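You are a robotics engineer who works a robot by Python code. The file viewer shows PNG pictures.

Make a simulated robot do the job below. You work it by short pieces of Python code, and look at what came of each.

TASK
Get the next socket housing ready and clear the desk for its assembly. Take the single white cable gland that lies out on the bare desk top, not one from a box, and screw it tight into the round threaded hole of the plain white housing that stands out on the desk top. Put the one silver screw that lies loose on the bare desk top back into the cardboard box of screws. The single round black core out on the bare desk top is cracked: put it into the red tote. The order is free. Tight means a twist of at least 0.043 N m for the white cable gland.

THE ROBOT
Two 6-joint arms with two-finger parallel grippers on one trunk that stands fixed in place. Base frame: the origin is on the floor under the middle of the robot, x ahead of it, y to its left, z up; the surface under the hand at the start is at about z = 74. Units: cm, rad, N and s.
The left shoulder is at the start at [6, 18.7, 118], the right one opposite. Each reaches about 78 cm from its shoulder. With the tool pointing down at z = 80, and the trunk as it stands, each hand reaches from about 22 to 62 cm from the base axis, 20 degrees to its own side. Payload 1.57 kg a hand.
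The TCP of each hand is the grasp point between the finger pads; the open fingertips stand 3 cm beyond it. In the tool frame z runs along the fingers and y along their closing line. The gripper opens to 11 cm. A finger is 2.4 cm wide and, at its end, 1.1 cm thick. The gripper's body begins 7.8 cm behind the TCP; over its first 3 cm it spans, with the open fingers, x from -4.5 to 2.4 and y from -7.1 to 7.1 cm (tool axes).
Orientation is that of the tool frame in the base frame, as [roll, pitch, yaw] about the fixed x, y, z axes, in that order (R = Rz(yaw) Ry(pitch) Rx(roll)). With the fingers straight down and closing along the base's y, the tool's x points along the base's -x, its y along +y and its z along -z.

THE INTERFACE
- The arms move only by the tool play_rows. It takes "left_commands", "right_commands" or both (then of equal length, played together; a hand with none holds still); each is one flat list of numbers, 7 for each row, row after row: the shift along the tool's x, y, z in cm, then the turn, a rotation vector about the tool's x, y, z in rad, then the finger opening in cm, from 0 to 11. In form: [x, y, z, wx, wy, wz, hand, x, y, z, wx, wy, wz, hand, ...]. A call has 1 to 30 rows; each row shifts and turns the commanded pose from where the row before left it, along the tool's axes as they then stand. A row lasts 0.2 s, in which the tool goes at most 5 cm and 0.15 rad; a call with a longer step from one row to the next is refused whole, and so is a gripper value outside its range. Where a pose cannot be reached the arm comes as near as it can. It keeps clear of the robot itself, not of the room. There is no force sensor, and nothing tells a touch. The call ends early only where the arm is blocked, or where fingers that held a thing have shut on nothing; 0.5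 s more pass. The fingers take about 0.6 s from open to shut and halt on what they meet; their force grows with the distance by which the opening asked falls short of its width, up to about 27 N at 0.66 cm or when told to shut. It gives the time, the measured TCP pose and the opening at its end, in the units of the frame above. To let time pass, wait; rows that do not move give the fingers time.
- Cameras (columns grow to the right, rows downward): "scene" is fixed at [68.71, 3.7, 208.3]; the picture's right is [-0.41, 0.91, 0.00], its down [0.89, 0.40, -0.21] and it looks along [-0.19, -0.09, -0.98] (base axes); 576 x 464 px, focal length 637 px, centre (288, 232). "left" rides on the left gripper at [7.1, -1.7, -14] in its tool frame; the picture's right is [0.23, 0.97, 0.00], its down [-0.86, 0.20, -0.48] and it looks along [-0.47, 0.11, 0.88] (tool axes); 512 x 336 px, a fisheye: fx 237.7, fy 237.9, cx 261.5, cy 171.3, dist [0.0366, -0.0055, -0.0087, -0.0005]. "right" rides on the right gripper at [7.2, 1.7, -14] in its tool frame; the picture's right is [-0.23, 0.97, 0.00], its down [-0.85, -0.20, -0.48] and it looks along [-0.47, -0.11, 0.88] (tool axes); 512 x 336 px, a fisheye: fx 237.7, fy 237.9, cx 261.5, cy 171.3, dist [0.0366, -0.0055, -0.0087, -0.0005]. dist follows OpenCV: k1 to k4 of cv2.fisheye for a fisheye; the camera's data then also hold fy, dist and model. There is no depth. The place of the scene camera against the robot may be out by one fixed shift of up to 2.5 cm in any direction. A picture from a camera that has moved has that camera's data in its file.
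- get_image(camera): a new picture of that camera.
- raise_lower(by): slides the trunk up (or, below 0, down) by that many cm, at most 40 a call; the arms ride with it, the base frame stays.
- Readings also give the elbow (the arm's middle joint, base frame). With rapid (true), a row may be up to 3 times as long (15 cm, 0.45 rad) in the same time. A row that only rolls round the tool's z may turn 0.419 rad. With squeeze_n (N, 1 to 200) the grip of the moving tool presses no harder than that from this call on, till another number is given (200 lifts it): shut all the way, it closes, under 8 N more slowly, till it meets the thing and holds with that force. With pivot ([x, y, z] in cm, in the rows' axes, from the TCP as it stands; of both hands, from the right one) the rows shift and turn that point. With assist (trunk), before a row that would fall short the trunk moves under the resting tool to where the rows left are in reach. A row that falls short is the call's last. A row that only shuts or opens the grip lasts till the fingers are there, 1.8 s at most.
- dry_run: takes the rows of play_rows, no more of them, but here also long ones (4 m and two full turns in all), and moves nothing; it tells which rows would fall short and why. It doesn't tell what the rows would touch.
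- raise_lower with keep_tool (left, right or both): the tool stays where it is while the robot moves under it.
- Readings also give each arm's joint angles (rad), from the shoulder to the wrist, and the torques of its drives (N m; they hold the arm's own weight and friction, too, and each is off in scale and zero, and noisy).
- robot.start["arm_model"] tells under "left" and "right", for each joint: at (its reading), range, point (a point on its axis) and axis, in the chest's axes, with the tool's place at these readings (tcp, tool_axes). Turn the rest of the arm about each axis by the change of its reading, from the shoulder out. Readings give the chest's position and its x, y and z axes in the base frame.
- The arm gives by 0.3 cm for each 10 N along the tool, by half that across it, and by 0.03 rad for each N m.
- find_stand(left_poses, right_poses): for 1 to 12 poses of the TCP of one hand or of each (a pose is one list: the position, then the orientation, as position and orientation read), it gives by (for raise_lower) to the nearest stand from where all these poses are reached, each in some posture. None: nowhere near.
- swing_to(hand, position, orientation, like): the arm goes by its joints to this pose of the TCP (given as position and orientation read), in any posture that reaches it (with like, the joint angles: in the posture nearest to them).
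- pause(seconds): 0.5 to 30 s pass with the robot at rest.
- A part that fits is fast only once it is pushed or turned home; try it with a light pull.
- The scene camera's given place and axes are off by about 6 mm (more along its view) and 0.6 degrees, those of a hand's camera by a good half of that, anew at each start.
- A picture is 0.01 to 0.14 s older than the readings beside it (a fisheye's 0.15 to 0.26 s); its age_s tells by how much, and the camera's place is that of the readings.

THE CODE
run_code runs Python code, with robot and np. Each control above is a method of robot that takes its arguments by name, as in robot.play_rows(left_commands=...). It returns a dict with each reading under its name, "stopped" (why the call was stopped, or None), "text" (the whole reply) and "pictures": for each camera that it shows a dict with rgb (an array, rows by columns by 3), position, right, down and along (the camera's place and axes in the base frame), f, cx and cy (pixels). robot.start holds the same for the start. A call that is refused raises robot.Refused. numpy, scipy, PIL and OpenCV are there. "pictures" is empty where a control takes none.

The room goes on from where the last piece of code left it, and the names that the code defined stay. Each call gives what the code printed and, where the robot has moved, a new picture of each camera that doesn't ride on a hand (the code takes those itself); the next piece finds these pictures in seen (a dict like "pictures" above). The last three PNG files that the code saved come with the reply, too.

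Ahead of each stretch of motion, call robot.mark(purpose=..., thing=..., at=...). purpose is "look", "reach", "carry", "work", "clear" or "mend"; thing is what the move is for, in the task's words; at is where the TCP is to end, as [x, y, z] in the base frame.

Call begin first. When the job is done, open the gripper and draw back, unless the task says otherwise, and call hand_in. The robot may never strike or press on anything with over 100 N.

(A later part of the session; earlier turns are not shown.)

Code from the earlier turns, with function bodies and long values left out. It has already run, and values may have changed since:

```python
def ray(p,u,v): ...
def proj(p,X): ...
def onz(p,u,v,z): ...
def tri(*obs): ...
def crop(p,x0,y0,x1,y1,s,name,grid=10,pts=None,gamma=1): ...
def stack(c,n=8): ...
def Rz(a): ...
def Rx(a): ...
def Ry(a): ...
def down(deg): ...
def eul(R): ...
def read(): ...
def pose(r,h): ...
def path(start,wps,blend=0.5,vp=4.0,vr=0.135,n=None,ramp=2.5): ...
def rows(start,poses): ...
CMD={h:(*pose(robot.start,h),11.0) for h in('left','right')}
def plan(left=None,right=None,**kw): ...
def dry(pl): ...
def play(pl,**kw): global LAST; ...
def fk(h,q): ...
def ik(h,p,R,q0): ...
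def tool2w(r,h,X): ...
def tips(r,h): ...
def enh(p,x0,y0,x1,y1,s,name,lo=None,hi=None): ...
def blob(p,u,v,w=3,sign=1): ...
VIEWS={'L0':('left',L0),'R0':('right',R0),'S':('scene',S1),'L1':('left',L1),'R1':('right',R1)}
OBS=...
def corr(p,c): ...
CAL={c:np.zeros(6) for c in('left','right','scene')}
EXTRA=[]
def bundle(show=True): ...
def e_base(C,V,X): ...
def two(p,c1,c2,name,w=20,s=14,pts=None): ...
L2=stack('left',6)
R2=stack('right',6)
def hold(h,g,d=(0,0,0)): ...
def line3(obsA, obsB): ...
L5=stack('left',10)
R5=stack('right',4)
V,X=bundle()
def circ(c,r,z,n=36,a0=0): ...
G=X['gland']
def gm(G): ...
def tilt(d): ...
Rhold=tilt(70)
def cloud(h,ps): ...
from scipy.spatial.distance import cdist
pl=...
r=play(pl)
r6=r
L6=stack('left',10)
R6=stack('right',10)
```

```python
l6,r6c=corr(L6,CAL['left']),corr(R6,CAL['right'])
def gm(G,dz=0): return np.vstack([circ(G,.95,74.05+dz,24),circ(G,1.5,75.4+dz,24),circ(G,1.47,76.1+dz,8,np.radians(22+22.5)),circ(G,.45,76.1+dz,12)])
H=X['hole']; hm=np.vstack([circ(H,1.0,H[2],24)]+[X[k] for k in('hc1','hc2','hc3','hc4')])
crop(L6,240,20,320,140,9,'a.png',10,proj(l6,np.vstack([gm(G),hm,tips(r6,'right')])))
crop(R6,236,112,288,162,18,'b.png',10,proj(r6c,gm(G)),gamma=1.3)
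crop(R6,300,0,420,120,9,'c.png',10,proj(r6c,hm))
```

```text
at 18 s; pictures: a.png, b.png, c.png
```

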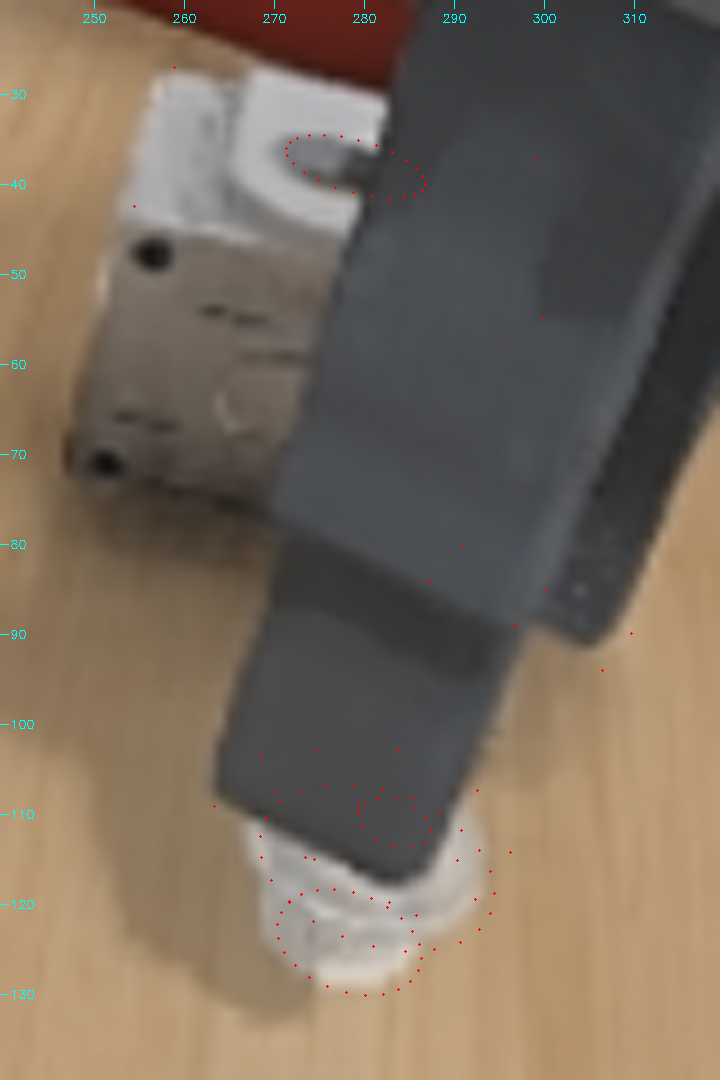

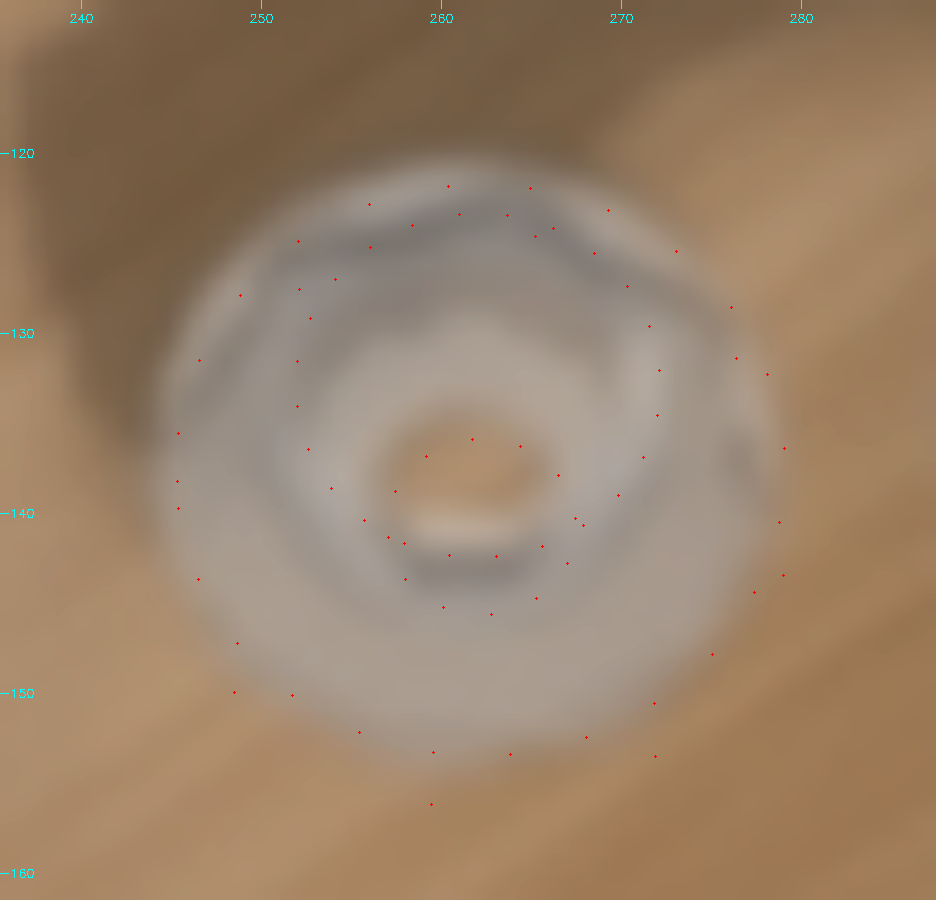

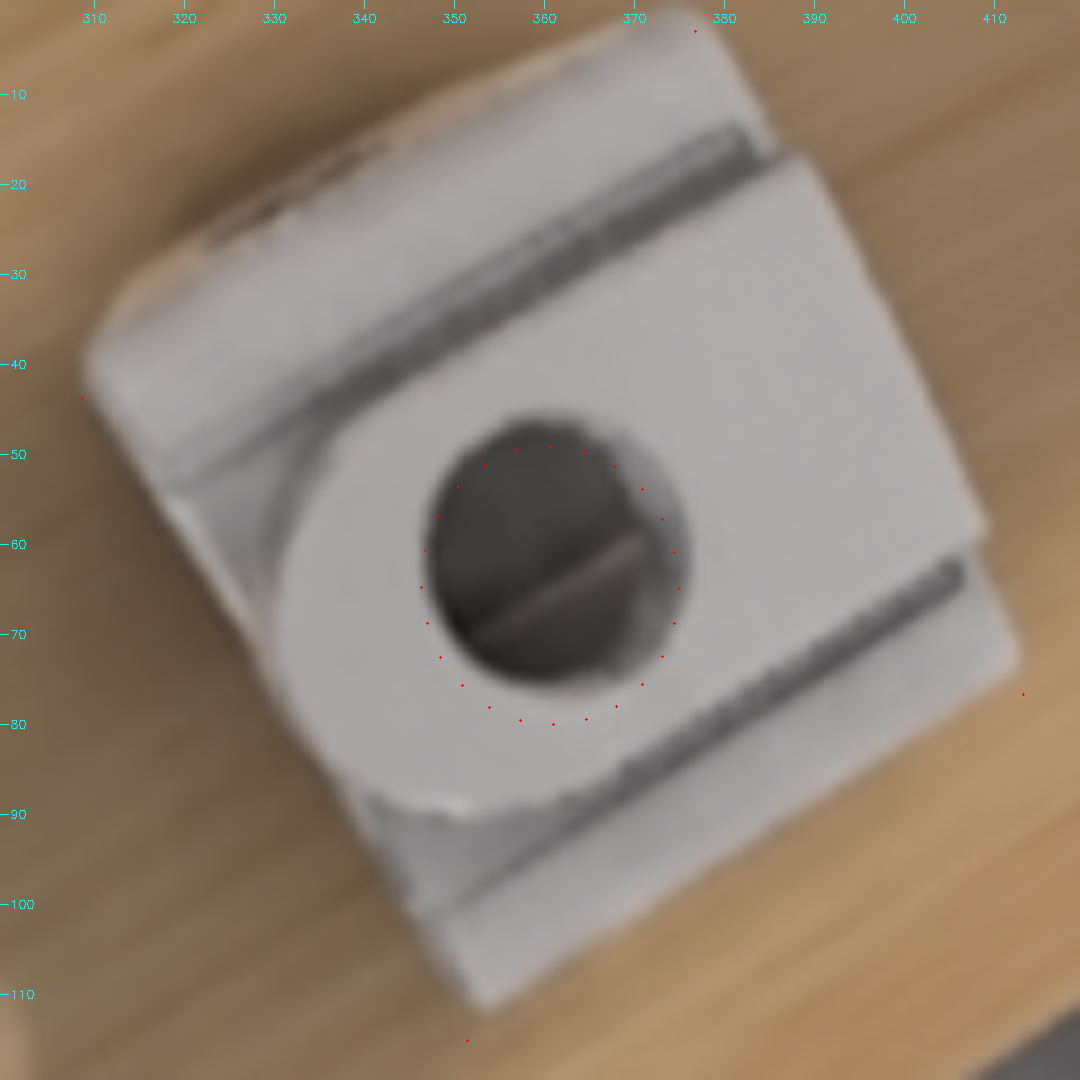

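```python
VIEWS['L6']=('left',L6);VIEWS['R6']=('right',R6)
OBS['hole']['R6']=(361.5,61.2);OBS['hole']['L6']=(278,38,.6)
OBS['gland']['R6']=(261.2,137.7,.5)
OBS['hc1']['R6']=(413.3,73.5,.8);OBS['hc2']['R6']=(353,112.3,.8);OBS['hc3']['R6']=(308.7,40.8,.8);OBS['hc4']['R6']=(377,0.5,1)
del OBS['bBL']['L5']
OBS['bBR']['R6']=blob(R6,403,183,2)
OBS['gfoot']={'L6':(277.6,123.2,.6),'L5':(413,105,.6)}
EXTRA.append(lambda C,V,X:(X['gfoot'][:2]-X['gland'][:2])/.02)
V,X=bundle()
G=X['gland'];H=X['hole']
p,R=pose(r6,'right'); print('gland in tool',R.T@(G-p))
for v in('R6','L6'): print(v,(V[v]['position']-corr(VIEWS[v][1],CAL[VIEWS[v][0]])['position']).round(3))
crop(R6,210,110,320,175,11,'b.png',10,proj(V['R6'],np.vstack([gm(G,-.1),tips(r6,'right')])))
crop(L6,240,70,320,140,12,'a.png',10,proj(V['L6'],np.vstack([gm(G,-.1),tips(r6,'right')])))
```

```text
cost 46.940113505925446
left [-0.2269  0.114   0.0796 -0.0038  0.0057 -0.0019] [0.068 0.066 0.095 0.002 0.002 0.001]
right [0.0027 0.1963 0.1517 0.0063 0.0067 0.0005] [0.059 0.066 0.099 0.002 0.002 0.002]
scene [ 0.4044 -1.3361  1.2091 -0.0033 -0.0056  0.0103] [0.21  0.247 0.383 0.002 0.001 0.002]
hole [45.16 -2.   80.4 ] [0.04 0.04 0.09] {'L0': [-0.3, -0.2], 'R0': [0.1, -0.1], 'S': [0.1, 0.2], 'L5': [-0.1, -0.1], 'R6': [-0.1, 0.0], 'L6': [0.5, -0.3]}
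gland [43.17  7.09 75.78] [0.04 0.04 0.14] {'L0': [0.2, 0.1], 'R0': [-0.2, -0.0], 'S': [0.0, 0.1], 'L1': [-0.3, -0.1], 'R6': [0.5, 0.4]}
shead [42.14 17.13 74.76] [0.05 0.07 0.17] {'L0': [-0.0, 0.1], 'R0': [-0.0, -0.3], 'S': [-0.1, -0.0], 'L1': [0.1, -0.1], 'L2': [-0.5, 0.2]}
stip [42.41 15.58 74.37] [0.05 0.06 0.18] {'L0': [0.3, 0.2], 'R0': [0.0, 0.4], 'S': [-0.2, 0.1], 'L1': [0.2, 0.1], 'L2': [0.4, -0.1]}
core [42.8  -9.16 76.9 ] [0.05 0.05 0.15] {'L0': [-0.1, -0.5], 'R0': [-0.0, 0.1], 'S': [0.4, 0.1], 'R1': [0.0, -0.3], 'R2': [-0.5, 0.5]}
hc1 [42.3  -5.39 79.96] [0.04 0.04 0.11] {'L0': [0.2, -0.2], 'R0': [0.4, 0.2], 'S': [-0.0, -0.0], 'R1': [-0.2, -0.2], 'R6': [0.6, 0.5]}
hc2 [42.32  0.1  79.86] [0.05 0.05 0.11] {'L0': [-0.5, 0.5], 'R0': [-0.2, -0.2], 'S': [0.2, -0.3], 'L5': [-0.3, 0.2], 'R6': [-0.6, 0.3]}
hc3 [47.95  0.12 79.92] [0.05 0.05 0.15] {'L0': [0.0, -0.2], 'R0': [0.2, -0.2], 'S': [-0.2, 0.1], 'R6': [-0.0, -0.3]}
hc4 [47.98 -5.42 79.92] [0.05 0.05 0.14] {'L0': [0.3, 0.4], 'R0': [-0.0, -0.3], 'S': [-0.1, -0.3], 'R6': [-0.1, -0.6]}
bFR [ 19.09 -17.01  24.53] [0.08 0.07 0.24] {'S': [-0.2, 0.0], 'R1': [-0.2, 0.5]}
bFL [19.18 16.94 24.51] [0.06 0.06 0.22] {'S': [0.5, 0.2], 'R1': [0.1, 0.3], 'L0': [-0.0, -0.1], 'R2': [0.3, 0.3]}
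bBL [-19.16  17.08  24.49] [0.09 0.08 0.23] {'S': [-0.3, 0.1], 'R1': [0.3, -0.2], 'L1': [0.2, -0.1]}
bBR [-19.24 -17.01  24.6 ] [0.09 0.07 0.22] {'S': [0.0, -0.2], 'R1': [0.1, 0.1], 'L1': [-0.1, 0.1], 'L5': [0.1, 0.1], 'R5': [0.4, 0.1], 'R6': [-0.8, -1.1]}
gfoot [43.18  7.09 74.12] [0.05 0.05 0.09] {'L6': [0.2, 0.3], 'L5': [0.1, 0.3]}
gland in tool [0.12279328 0.05769163 5.21748135]
R6 [-0.015  0.008 -0.015]
L6 [-0.027  0.002  0.008]
at 18 s; pictures: b.png, a.png
```

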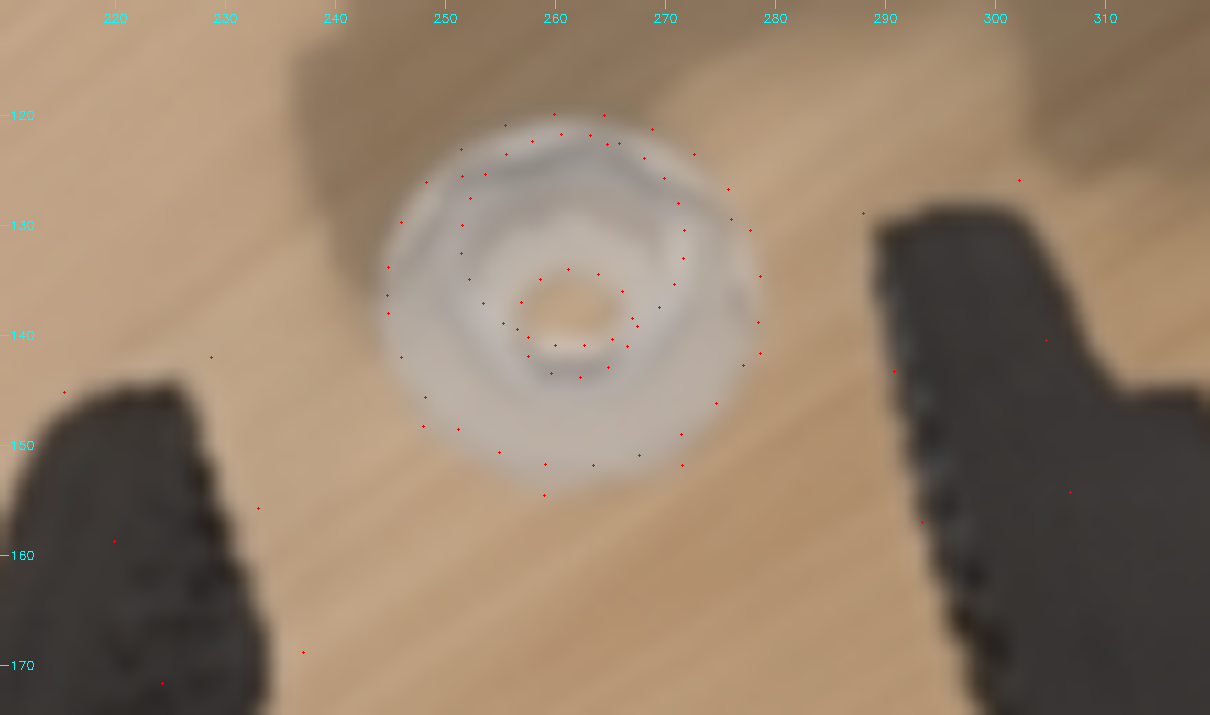

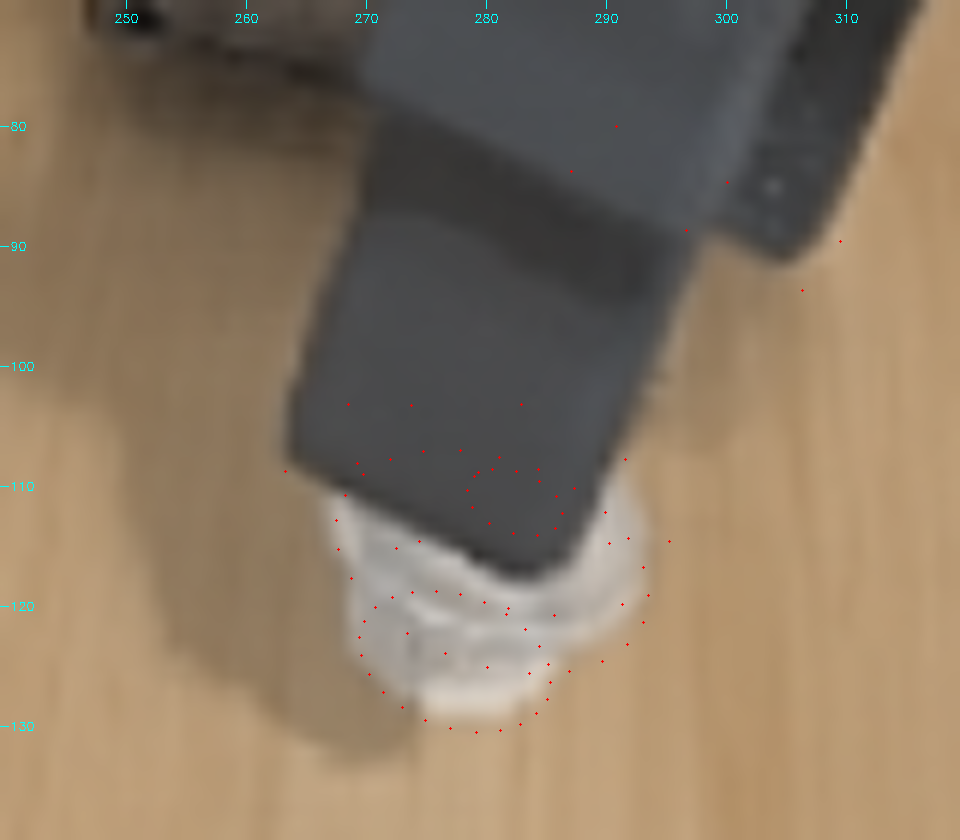

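```python
pl=plan(right=[([43.42,7.13,78.38],down(157),4.0)],vp=2,ramp=1.5)
pl['right'].append((pl['right'][-1][0],pl['right'][-1][1],0))
r=play(pl,squeeze_n=8); r7=r
L7=stack('left',8);R7=stack('right',10)
crop(R7,210,110,320,185,11,'b.png',10,proj(corr(R7,CAL['right']),np.vstack([gm(G,0),tips(r7,'right')])))
crop(L7,230,80,320,160,11,'a.png',10,proj(corr(L7,CAL['left']),np.vstack([gm(G,0),tips(r7,'right')])))
crop(R7,310,0,450,140,7,'c.png',10,proj(corr(R7,CAL['right']),circ(H,1.0,H[2],24)))
```

```text
time: 20.1
left_position: [45.23, 17.84, 79.79]
left_orientation: [3.133, -1.119, -1.57]
left_finger_gap: 7.97
left_joint angles: [0.489, 1.754, 0.0, 0.792, 0.925, 1.445, 0.522]
left_joint torques: [-0.28, -13.1, -0.07, -2.74, 0.68, 0.96, -0.02]
left_elbow: [29.94, 31.6, 109.66]
right_position: [43.26, 7.15, 78.27]
right_orientation: [3.138, 0.001, -0.399]
right_finger_gap: 2.81
right_joint angles: [-0.606, 1.323, 0.0, 1.232, 0.0, 0.588, -2.136]
right_joint torques: [-1.48, -14.09, 0.04, -3.31, -0.06, -0.13, 0.21]
right_elbow: [29.43, -2.68, 121.77]
right joints allow a turn about the tool's z of: [5.061, -0.873]
trunk travel left (down, up): [-70.8, 28.2]
chest position: [0.22, 0.14, 117.98]
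chest axes: [[1.0, 0.0, -0.0018], [0.0, 1.0, -0.0014], [0.0018, 0.0014, 1.0]]
right err [-0.16  0.02 -0.11] [-0.0029  0.0023  0.0024]
at 20 s; pictures: scene, b.png, a.png, c.png
```

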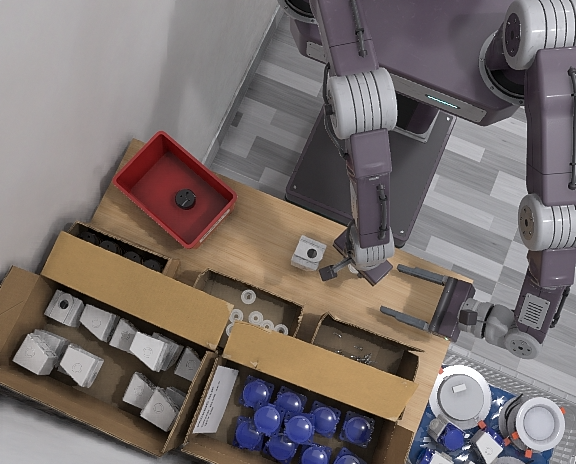

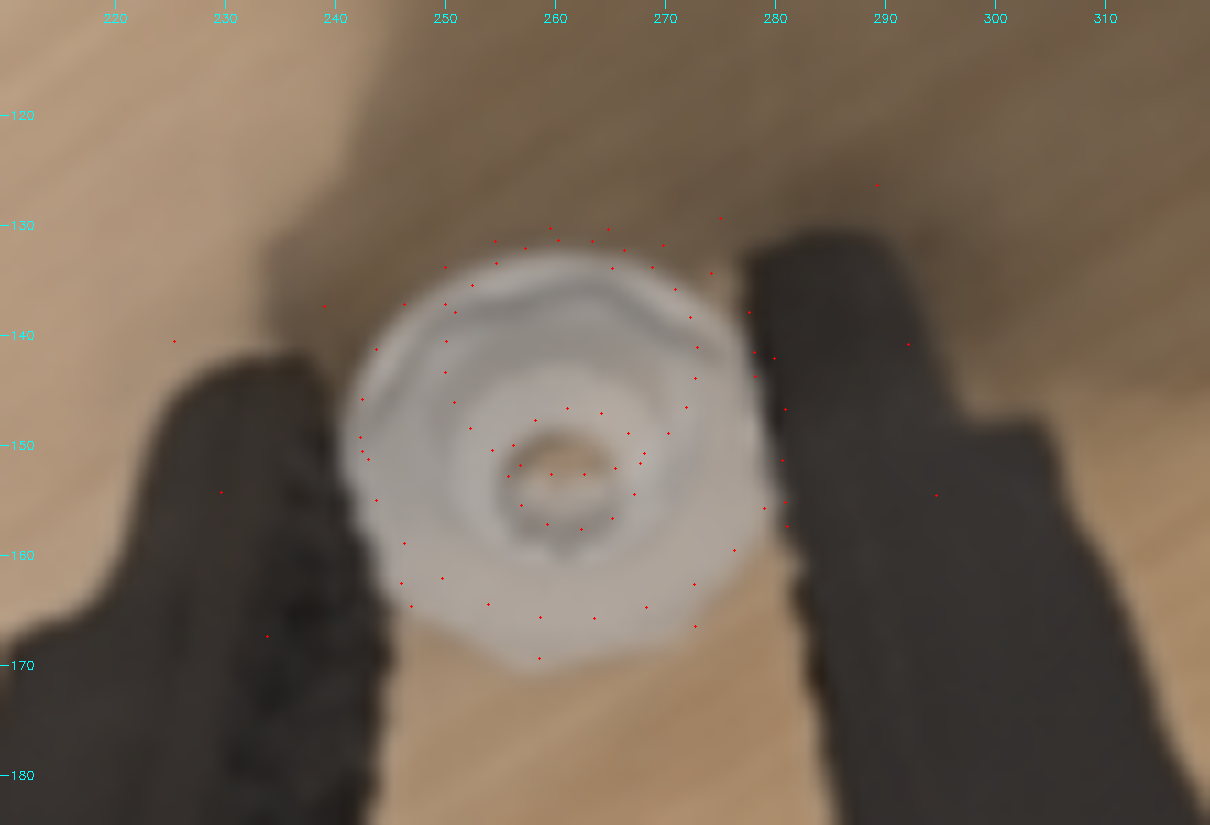

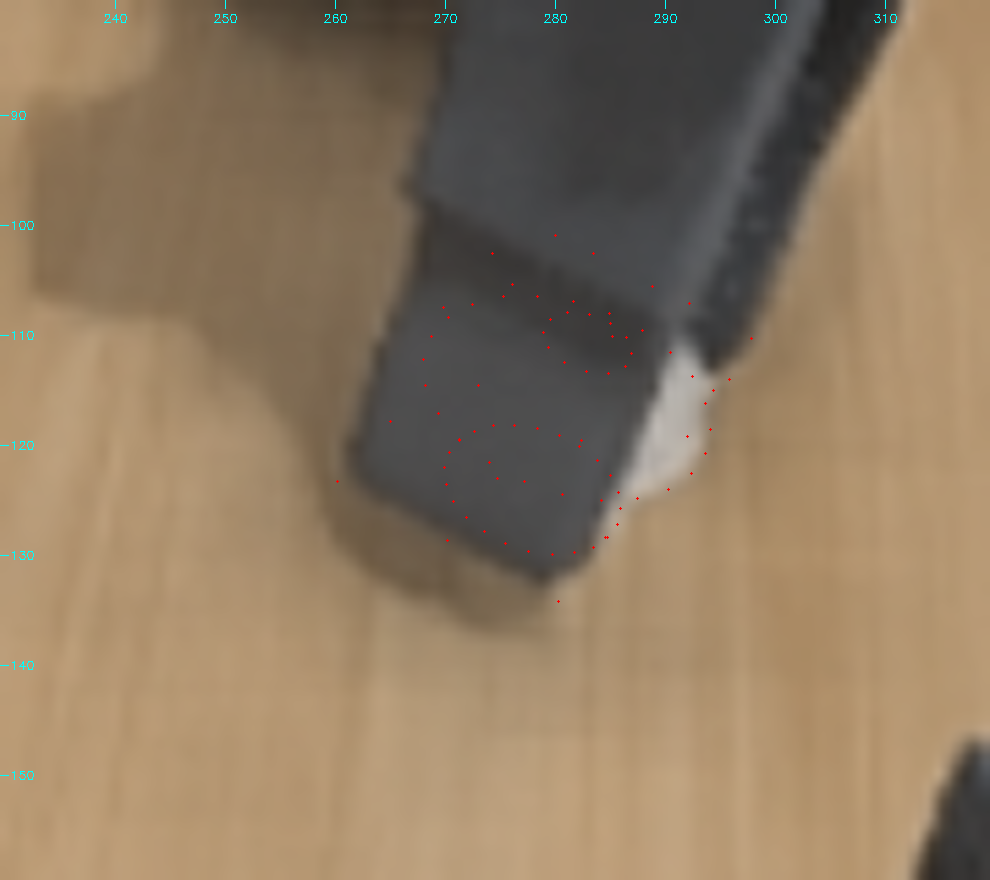

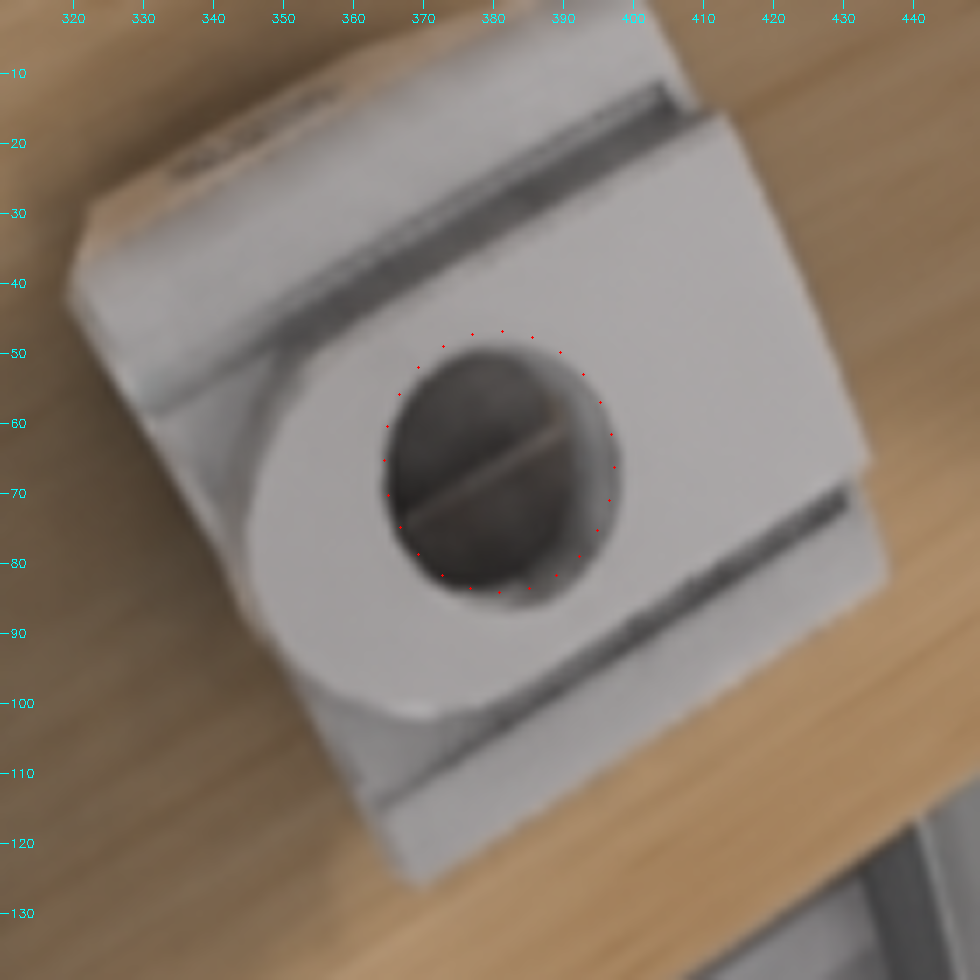

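```python
pr=path(CMD['right'],[([43.5,6.8,88.3],down(157),0),([45.35,-1.95,88.1],down(157),0)],vp=3,blend=.6,ramp=2)
plf=path(CMD['left'],[([45.2,5,78.2],Rhold,8),([45.2,-1.6,77.5],Rhold,8)],vp=3,ramp=2.5)
plf=[CMD['left']]*2+plf; pr=pr+[pr[-1]]*(len(plf)-len(pr))
pl={'left':plf,'right':pr}; dry(pl)
for a,b in zip(plf,pr): print(a[0].round(1),b[0].round(1),cdist(cloud('left',a),cloud('right',b)).min().round(1),cloud('left',a)[:,2].min().round(1))
# test the later turning, too
ex=[(np.array([45.35,-1.95,83.4]),down(a),0) for a in (157,180,100,20,-60,-135)]
print(robot.dry_run(left_commands=rows(CMD['left'],plf+[plf[-1]]*6),right_commands=rows(CMD['right'],pr+ex))['text'])
```

```text
12 rows every row is in reach
[45.2 17.8 79.8] [43.4  7.1 79.1] 6.5 77.4
[45.2 17.8 79.8] [43.4  7.  81.1] 6.5 77.4
[45.2 17.3 79.7] [43.5  6.9 83.7] 6.3 77.4
[45.2 15.8 79.5] [43.6  6.3 85.9] 6.5 77.2
[45.2 13.2 79.2] [43.9  5.1 87.3] 7.1 76.9
[45.2 10.7 78.9] [44.3  3.2 88.1] 7.8 76.6
[45.2  8.1 78.6] [44.8  0.7 88.2] 8.4 76.4
[45.2  5.6 78.3] [45.2 -1.3 88.1] 8.2 76.1
[45.2  3.  78. ] [45.4 -2.  88.1] 7.5 75.7
[45.2  0.4 77.7] [45.4 -2.  88.1] 5.8 75.4
[45.2 -1.1 77.6] [45.4 -2.  88.1] 5.1 75.2
[45.2 -1.6 77.5] [45.4 -2.  88.1] 4.9 75.2
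every row is in reach
at 20 s; pictures: scene
```

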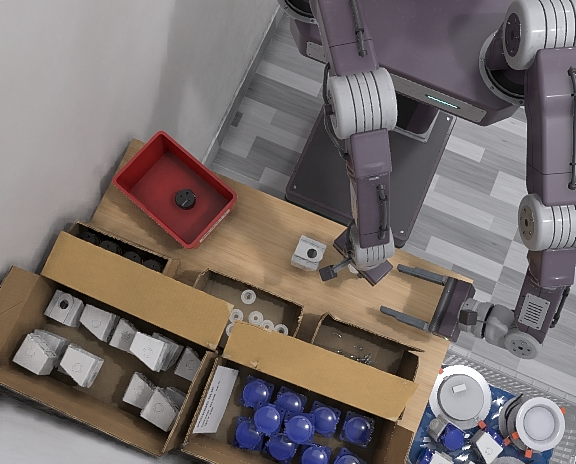

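```python
for h,uvs in(('left',[(436,268),(457,278),(464,272),(440,262)]),('right',[(189,210),(210,220),(207,214),(189,206)])):
    p,R=pose(robot.start,h)
    for dz in(8,11,14): print(h,dz,[(R.T@(onz(V['S'],*uv,p[2]+dz)-p)).round(1).tolist() for uv in uvs])
S7=stack('scene',6); crop(S7,370,240,560,380,6,'a.png',20)
```

```text
left 8 [[-4.0, -1.4, -8.0], [-4.1, 1.6, -8.0], [-3.0, 2.2, -8.0], [-3.0, -1.2, -8.0]]
left 11 [[-4.7, -1.8, -11.0], [-4.8, 1.1, -11.0], [-3.7, 1.6, -11.0], [-3.7, -1.6, -11.0]]
left 14 [[-5.4, -2.3, -14.0], [-5.5, 0.5, -14.0], [-4.4, 1.1, -14.0], [-4.4, -2.1, -14.0]]
right 8 [[-4.1, -2.2, -8.0], [-4.2, 1.3, -8.0], [-3.6, 0.5, -8.0], [-3.5, -2.5, -8.0]]
right 11 [[-4.6, -1.5, -11.0], [-4.7, 2.0, -11.0], [-4.1, 1.2, -11.0], [-4.0, -1.7, -11.0]]
right 14 [[-5.1, -0.7, -14.0], [-5.2, 2.6, -14.0], [-4.6, 1.9, -14.0], [-4.5, -1.0, -14.0]]
at 20 s; pictures: a.png
```

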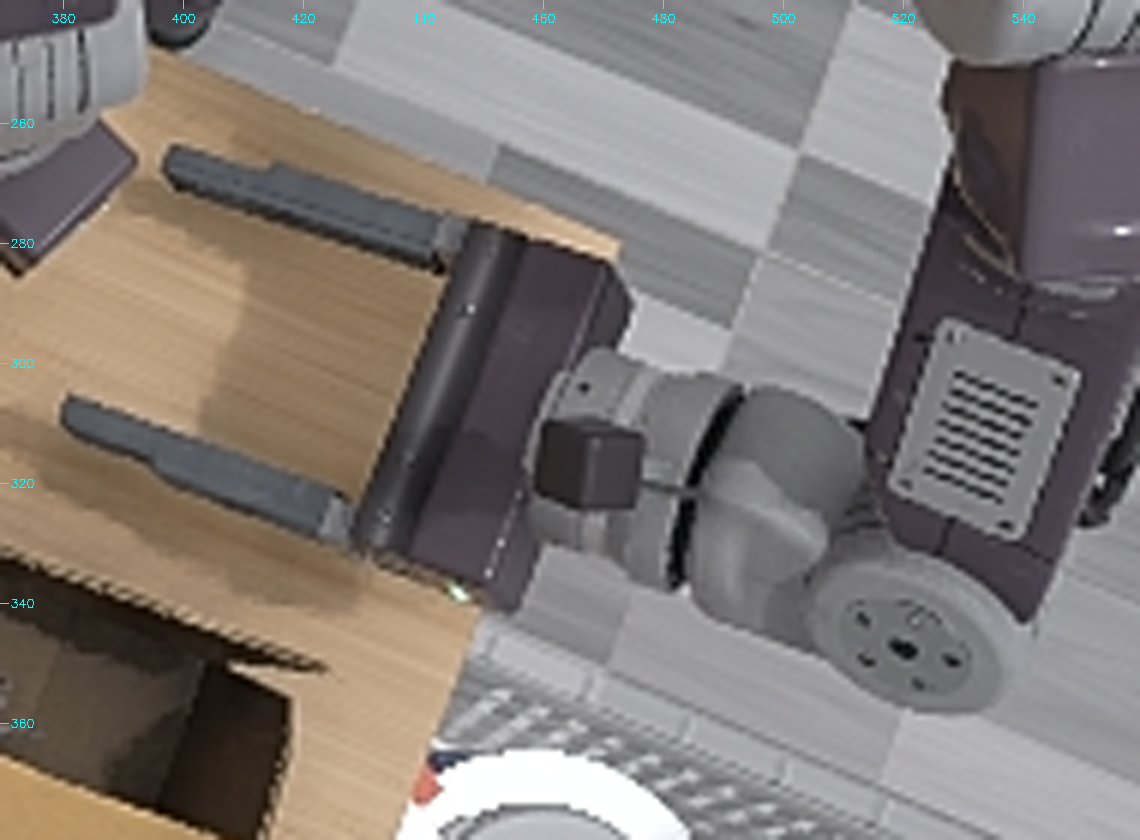

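```python
robot.mark(purpose='carry',thing='white cable gland to the threaded hole (right hand); the left hand goes to steady the housing',at=[45.15,-2.0,88.0])
r=play(pl); r8=r
L8=stack('left',8);R8=stack('right',8)
HC=np.array([X[k] for k in('hc1','hc2','hc3','hc4')]); hm=np.vstack([circ(H,1.0,H[2],24),HC])
crop(L8,130,0,400,230,4,'a.png',20,proj(corr(L8,CAL['left']),np.vstack([hm,tips(r8,'left')])))
crop(R8,170,70,350,220,6,'b.png',10,proj(corr(R8,CAL['right']),np.vstack([hm,tips(r8,'left')])))
```

```text
time: 23.0
left_position: [44.92, -1.67, 77.6]
left_orientation: [3.139, -1.223, -1.567]
left_finger_gap: 7.97
left_joint angles: [0.063, 1.796, 0.0, 0.993, 1.389, 1.267, 0.368]
left_joint torques: [-0.29, -11.99, -0.1, -2.6, 0.5, 1.14, -0.01]
left_elbow: [32.97, 20.45, 108.19]
right_position: [45.08, -2.07, 88.06]
right_orientation: [3.138, 0.003, -0.399]
right_finger_gap: 2.81
right_joint angles: [-0.403, 0.972, 0.0, 1.571, -0.002, 0.6, -2.337]
right_joint torques: [-1.45, -13.36, 0.06, -3.41, -0.05, -0.15, 0.22]
right_elbow: [29.64, -8.69, 131.2]
left joints allow a turn about the tool's z of: [3.316, -2.618]
right joints allow a turn about the tool's z of: [5.236, -0.698]
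trunk travel left (down, up): [-70.8, 28.2]
chest position: [0.25, 0.05, 117.97]
chest axes: [[1.0, 0.0, -0.0019], [0.0, 1.0, -0.0005], [0.0019, 0.0005, 1.0]]
left err [-0.28 -0.07  0.1 ] [-0.0013  0.0009  0.0014]
right err [-0.27 -0.12 -0.04] [-0.0021  0.0042  0.0024]
at 23 s; pictures: scene, a.png, b.png
```

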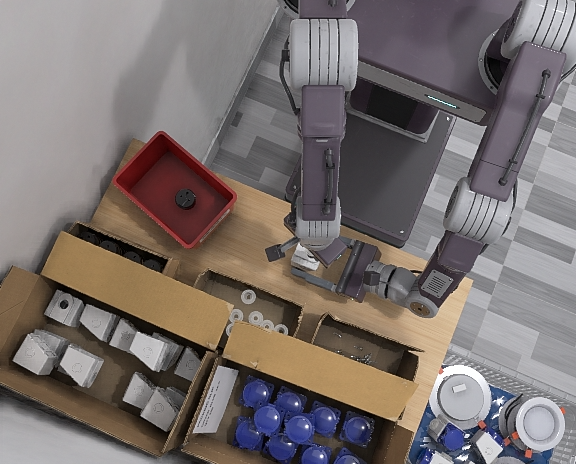

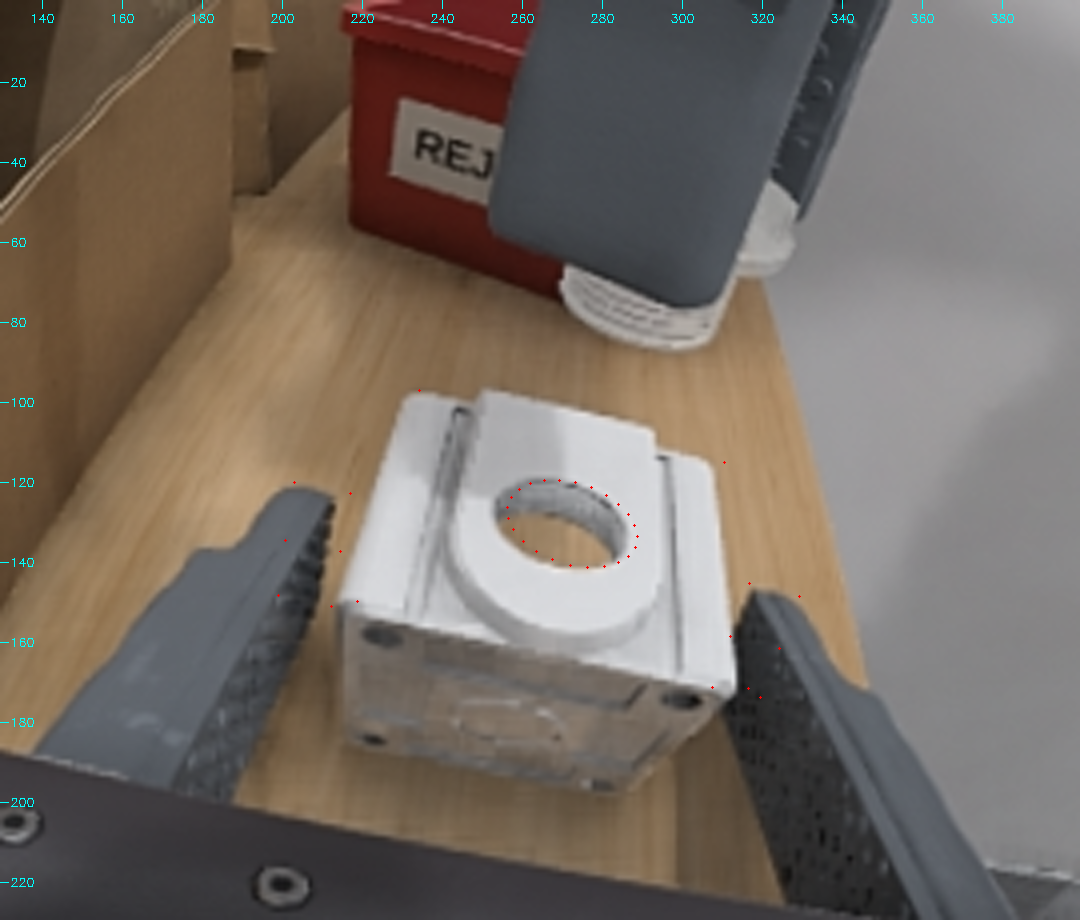

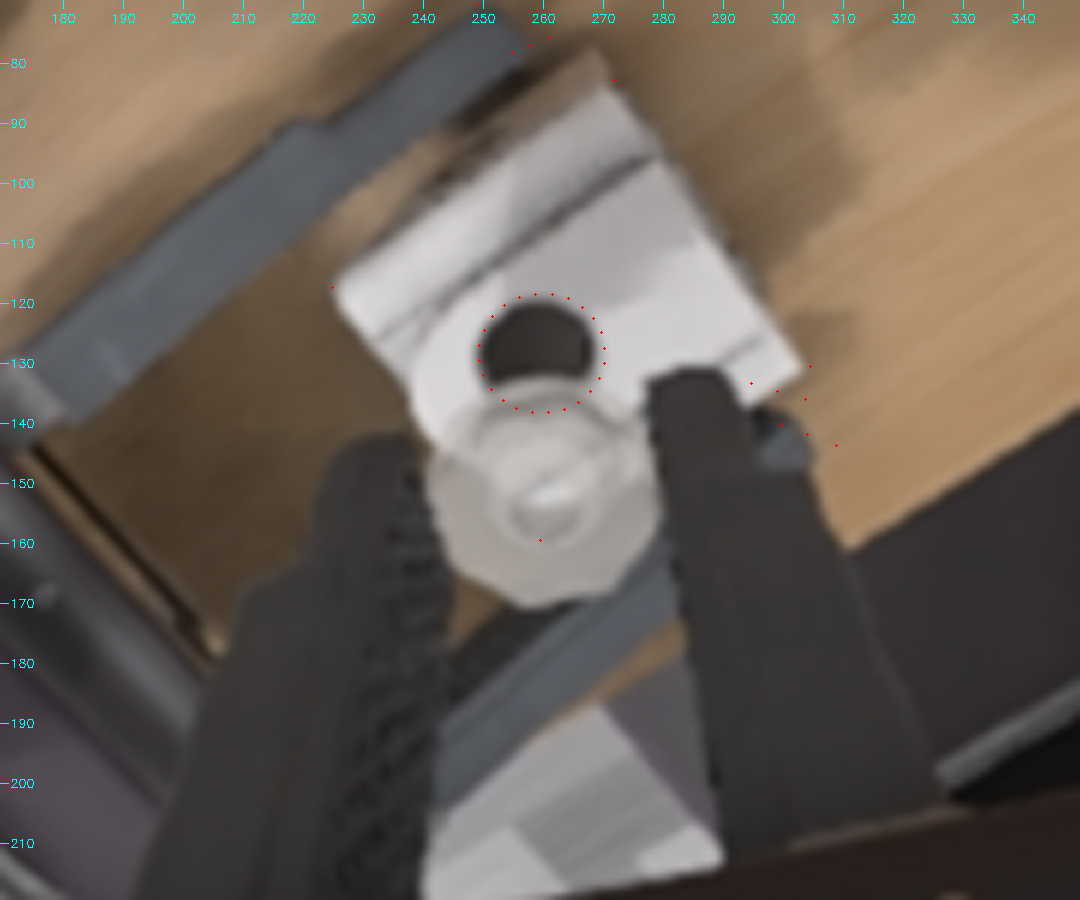

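```python
robot.mark(purpose='reach',thing='white housing, to steady it',at=[45.15,-1.65,77.6])
r=play({'left':[hold('left',7.0,(.25,0,0)),hold('left',0,(.25,0,0))]},squeeze_n=20); r9=r
L9=stack('left',12);R9=stack('right',12)
pr_,RR_=pose(r9,'right')
def gt(r,off=(0,0),zf=4.2):
    return tool2w(r,'right',np.vstack([circ(off,.95,zf,24),circ(off,1.5,zf-1.3,24),circ(off,1.5,zf-1.95,8,np.pi/8)]))
crop(L9,225,25,345,175,7,'a.png',10,proj(corr(L9,CAL['left']),np.vstack([hm,gt(r9)])))
crop(R9,215,100,305,180,12,'b.png',10,proj(corr(R9,CAL['right']),np.vstack([hm,gt(r9)])))
```

```text
time: 24.1
left_position: [45.31, -1.7, 77.63]
left_orientation: [-3.14, -1.223, -1.57]
left_finger_gap: 5.73
left_joint angles: [0.061, 1.801, 0.0, 0.976, 1.386, 1.269, 0.38]
left_joint torques: [-0.01, -12.16, -0.08, -2.67, 0.46, 1.15, 0.04]
left_elbow: [32.95, 20.24, 108.47]
right_position: [45.08, -2.08, 88.06]
right_orientation: [3.138, 0.003, -0.399]
right_finger_gap: 2.81
right_joint angles: [-0.403, 0.972, 0.0, 1.571, -0.002, 0.6, -2.337]
right_joint torques: [-1.48, -13.45, 0.06, -3.37, -0.06, -0.13, 0.22]
right_elbow: [29.34, -8.75, 131.63]
left joints allow a turn about the tool's z of: [3.316, -2.618]
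trunk travel left (down, up): [-70.8, 28.2]
chest position: [0.25, 0.04, 117.97]
chest axes: [[1.0, 0.0, -0.002], [0.0, 1.0, -0.0005], [0.002, 0.0005, 1.0]]
left err [-0.14 -0.1   0.13] [-0.0013 -0.0005  0.0023]
at 24 s; pictures: scene, a.png, b.png
```

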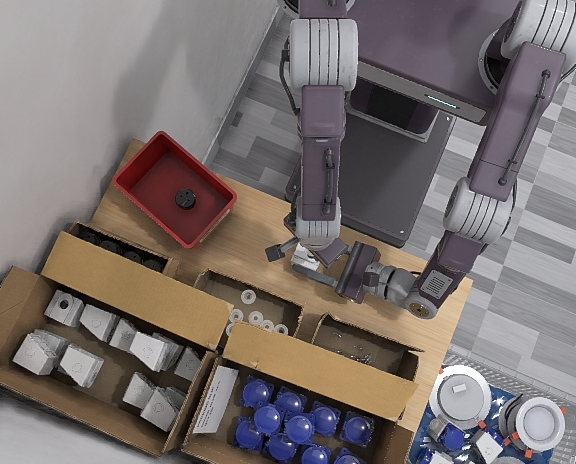

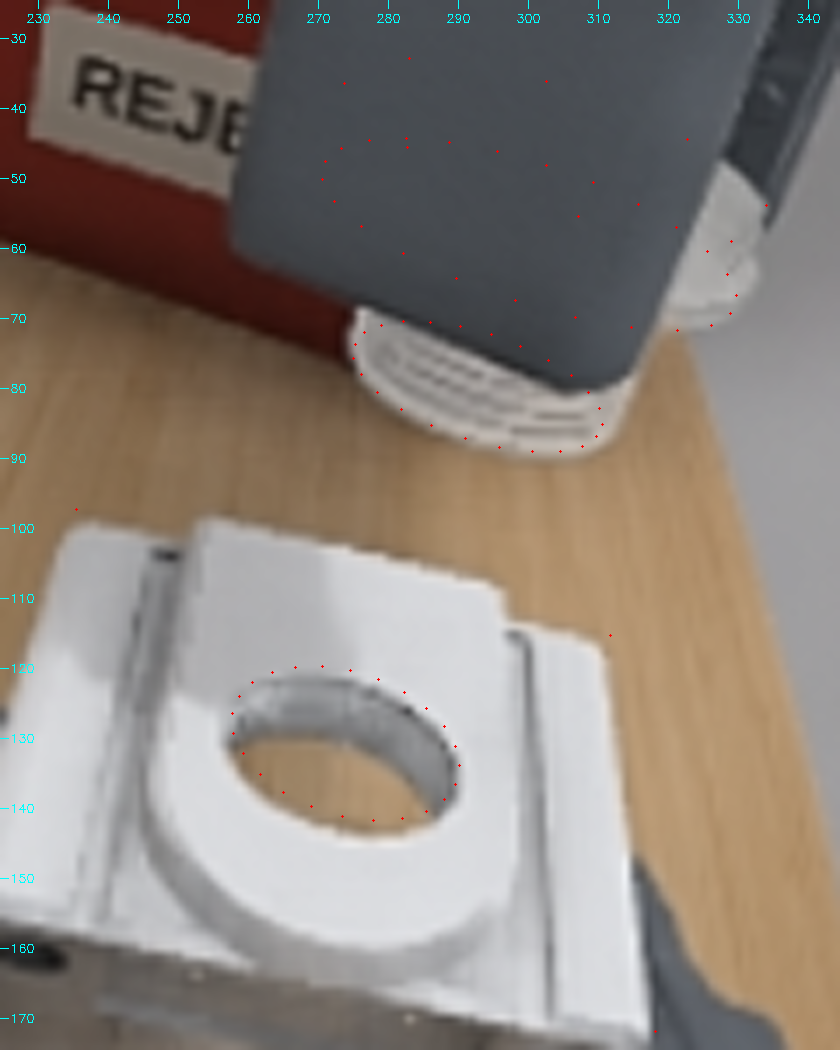

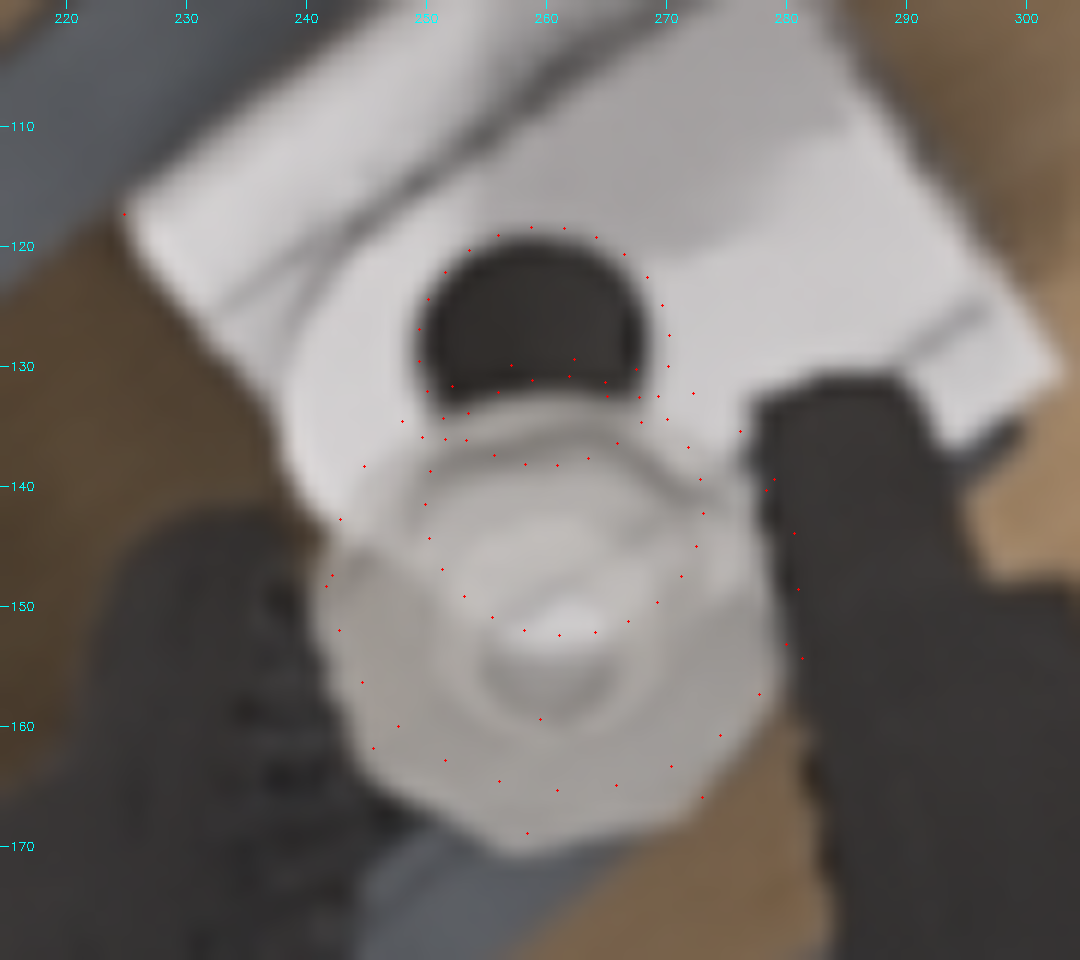

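```python
l9,r9c=corr(L9,CAL['left']),corr(R9,CAL['right'])
Hh,e=tri((l9,273.4,132.3),(r9c,258.8,128.5)); print('hole',Hh,e)
f0=proj(l9,tool2w(r9,'right',[0,0,4.2]))[0]; t0=proj(r9c,tool2w(r9,'right',[0,0,2.25]))[0]; f1=proj(r9c,tool2w(r9,'right',[0,0,4.2]))[0]
print(f0,t0,f1)
Ff,e=tri((l9,*(f0+[1.2,1.0])),(r9c,*(f1+.9*(np.array([260.3,154.0])-t0)))); print('foot',Ff,e,'in tool',(RR_.T@(Ff-pr_)).round(2))
print('hole-foot',Hh-Ff)
# with the parallax from R7 (gland standing on the desk) as a cross-check
r7c=corr(R7,CAL['right'])
print(onz(r7c,381.3,67.8,80.35)-onz(r7c,260.3,154,76.0), np.array(r9['right_position'])-r7['right_position'])
```

```text
hole [45.18 -1.9  80.31] [0.01, 0.01]
[292.95339365  79.21827575] [261.68812997 151.34245401] [261.54451002 141.89505495]
foot [45.   -1.9  83.92] [0.02, 0.02] in tool [-0.13 -0.15  4.14]
hole-foot [ 0.18  0.   -3.61]
[ 1.96098945 -9.25549546  4.35      ] [ 1.82 -9.23  9.79]
at 24 s; pictures: none, as the robot has not moved
```

```python
robot.mark(purpose='carry',thing='white cable gland into the threaded hole',at=[45.25,-2.08,84.0])
r=play(plan(right=[hold('right',0,(.14,0,-3.25))],vp=1.6,ramp=1.5)); r10=r
L10=stack('left',10);R10=stack('right',6)
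l10=corr(L10,CAL['left'])
crop(L10,225,65,335,175,9,'a.png',10,proj(l10,np.vstack([circ(Hh,1.0,Hh[2],24),circ(Hh,.97,Hh[2]+.36,48)])))
crop(R10,215,100,305,180,10,'b.png',10)
```

```text
time: 25.3
left_position: [45.32, -1.7, 77.63]
left_orientation: [3.138, -1.225, -1.568]
left_finger_gap: 5.72
left_joint angles: [0.061, 1.801, 0.0, 0.976, 1.386, 1.269, 0.382]
left_joint torques: [-0.16, -12.23, 0.02, -2.48, 0.57, 1.18, 0.0]
left_elbow: [32.95, 20.24, 108.47]
right_position: [45.22, -2.09, 84.72]
right_orientation: [3.136, 0.003, -0.399]
right_finger_gap: 2.81
right_joint angles: [-0.403, 1.066, 0.0, 1.531, -0.002, 0.546, -2.337]
right_joint torques: [-1.53, -13.93, 0.12, -3.14, -0.05, -0.24, 0.22]
right_elbow: [30.53, -8.12, 128.85]
right joints allow a turn about the tool's z of: [5.236, -0.698]
trunk travel left (down, up): [-70.8, 28.2]
chest position: [0.26, 0.05, 117.97]
chest axes: [[1.0, 0.0, -0.002], [0.0, 1.0, -0.0005], [0.002, 0.0005, 1.0]]
right err [-0.27 -0.14 -0.13] [-0.004   0.0049  0.0024]
at 25 s; pictures: scene, a.png, b.png
```

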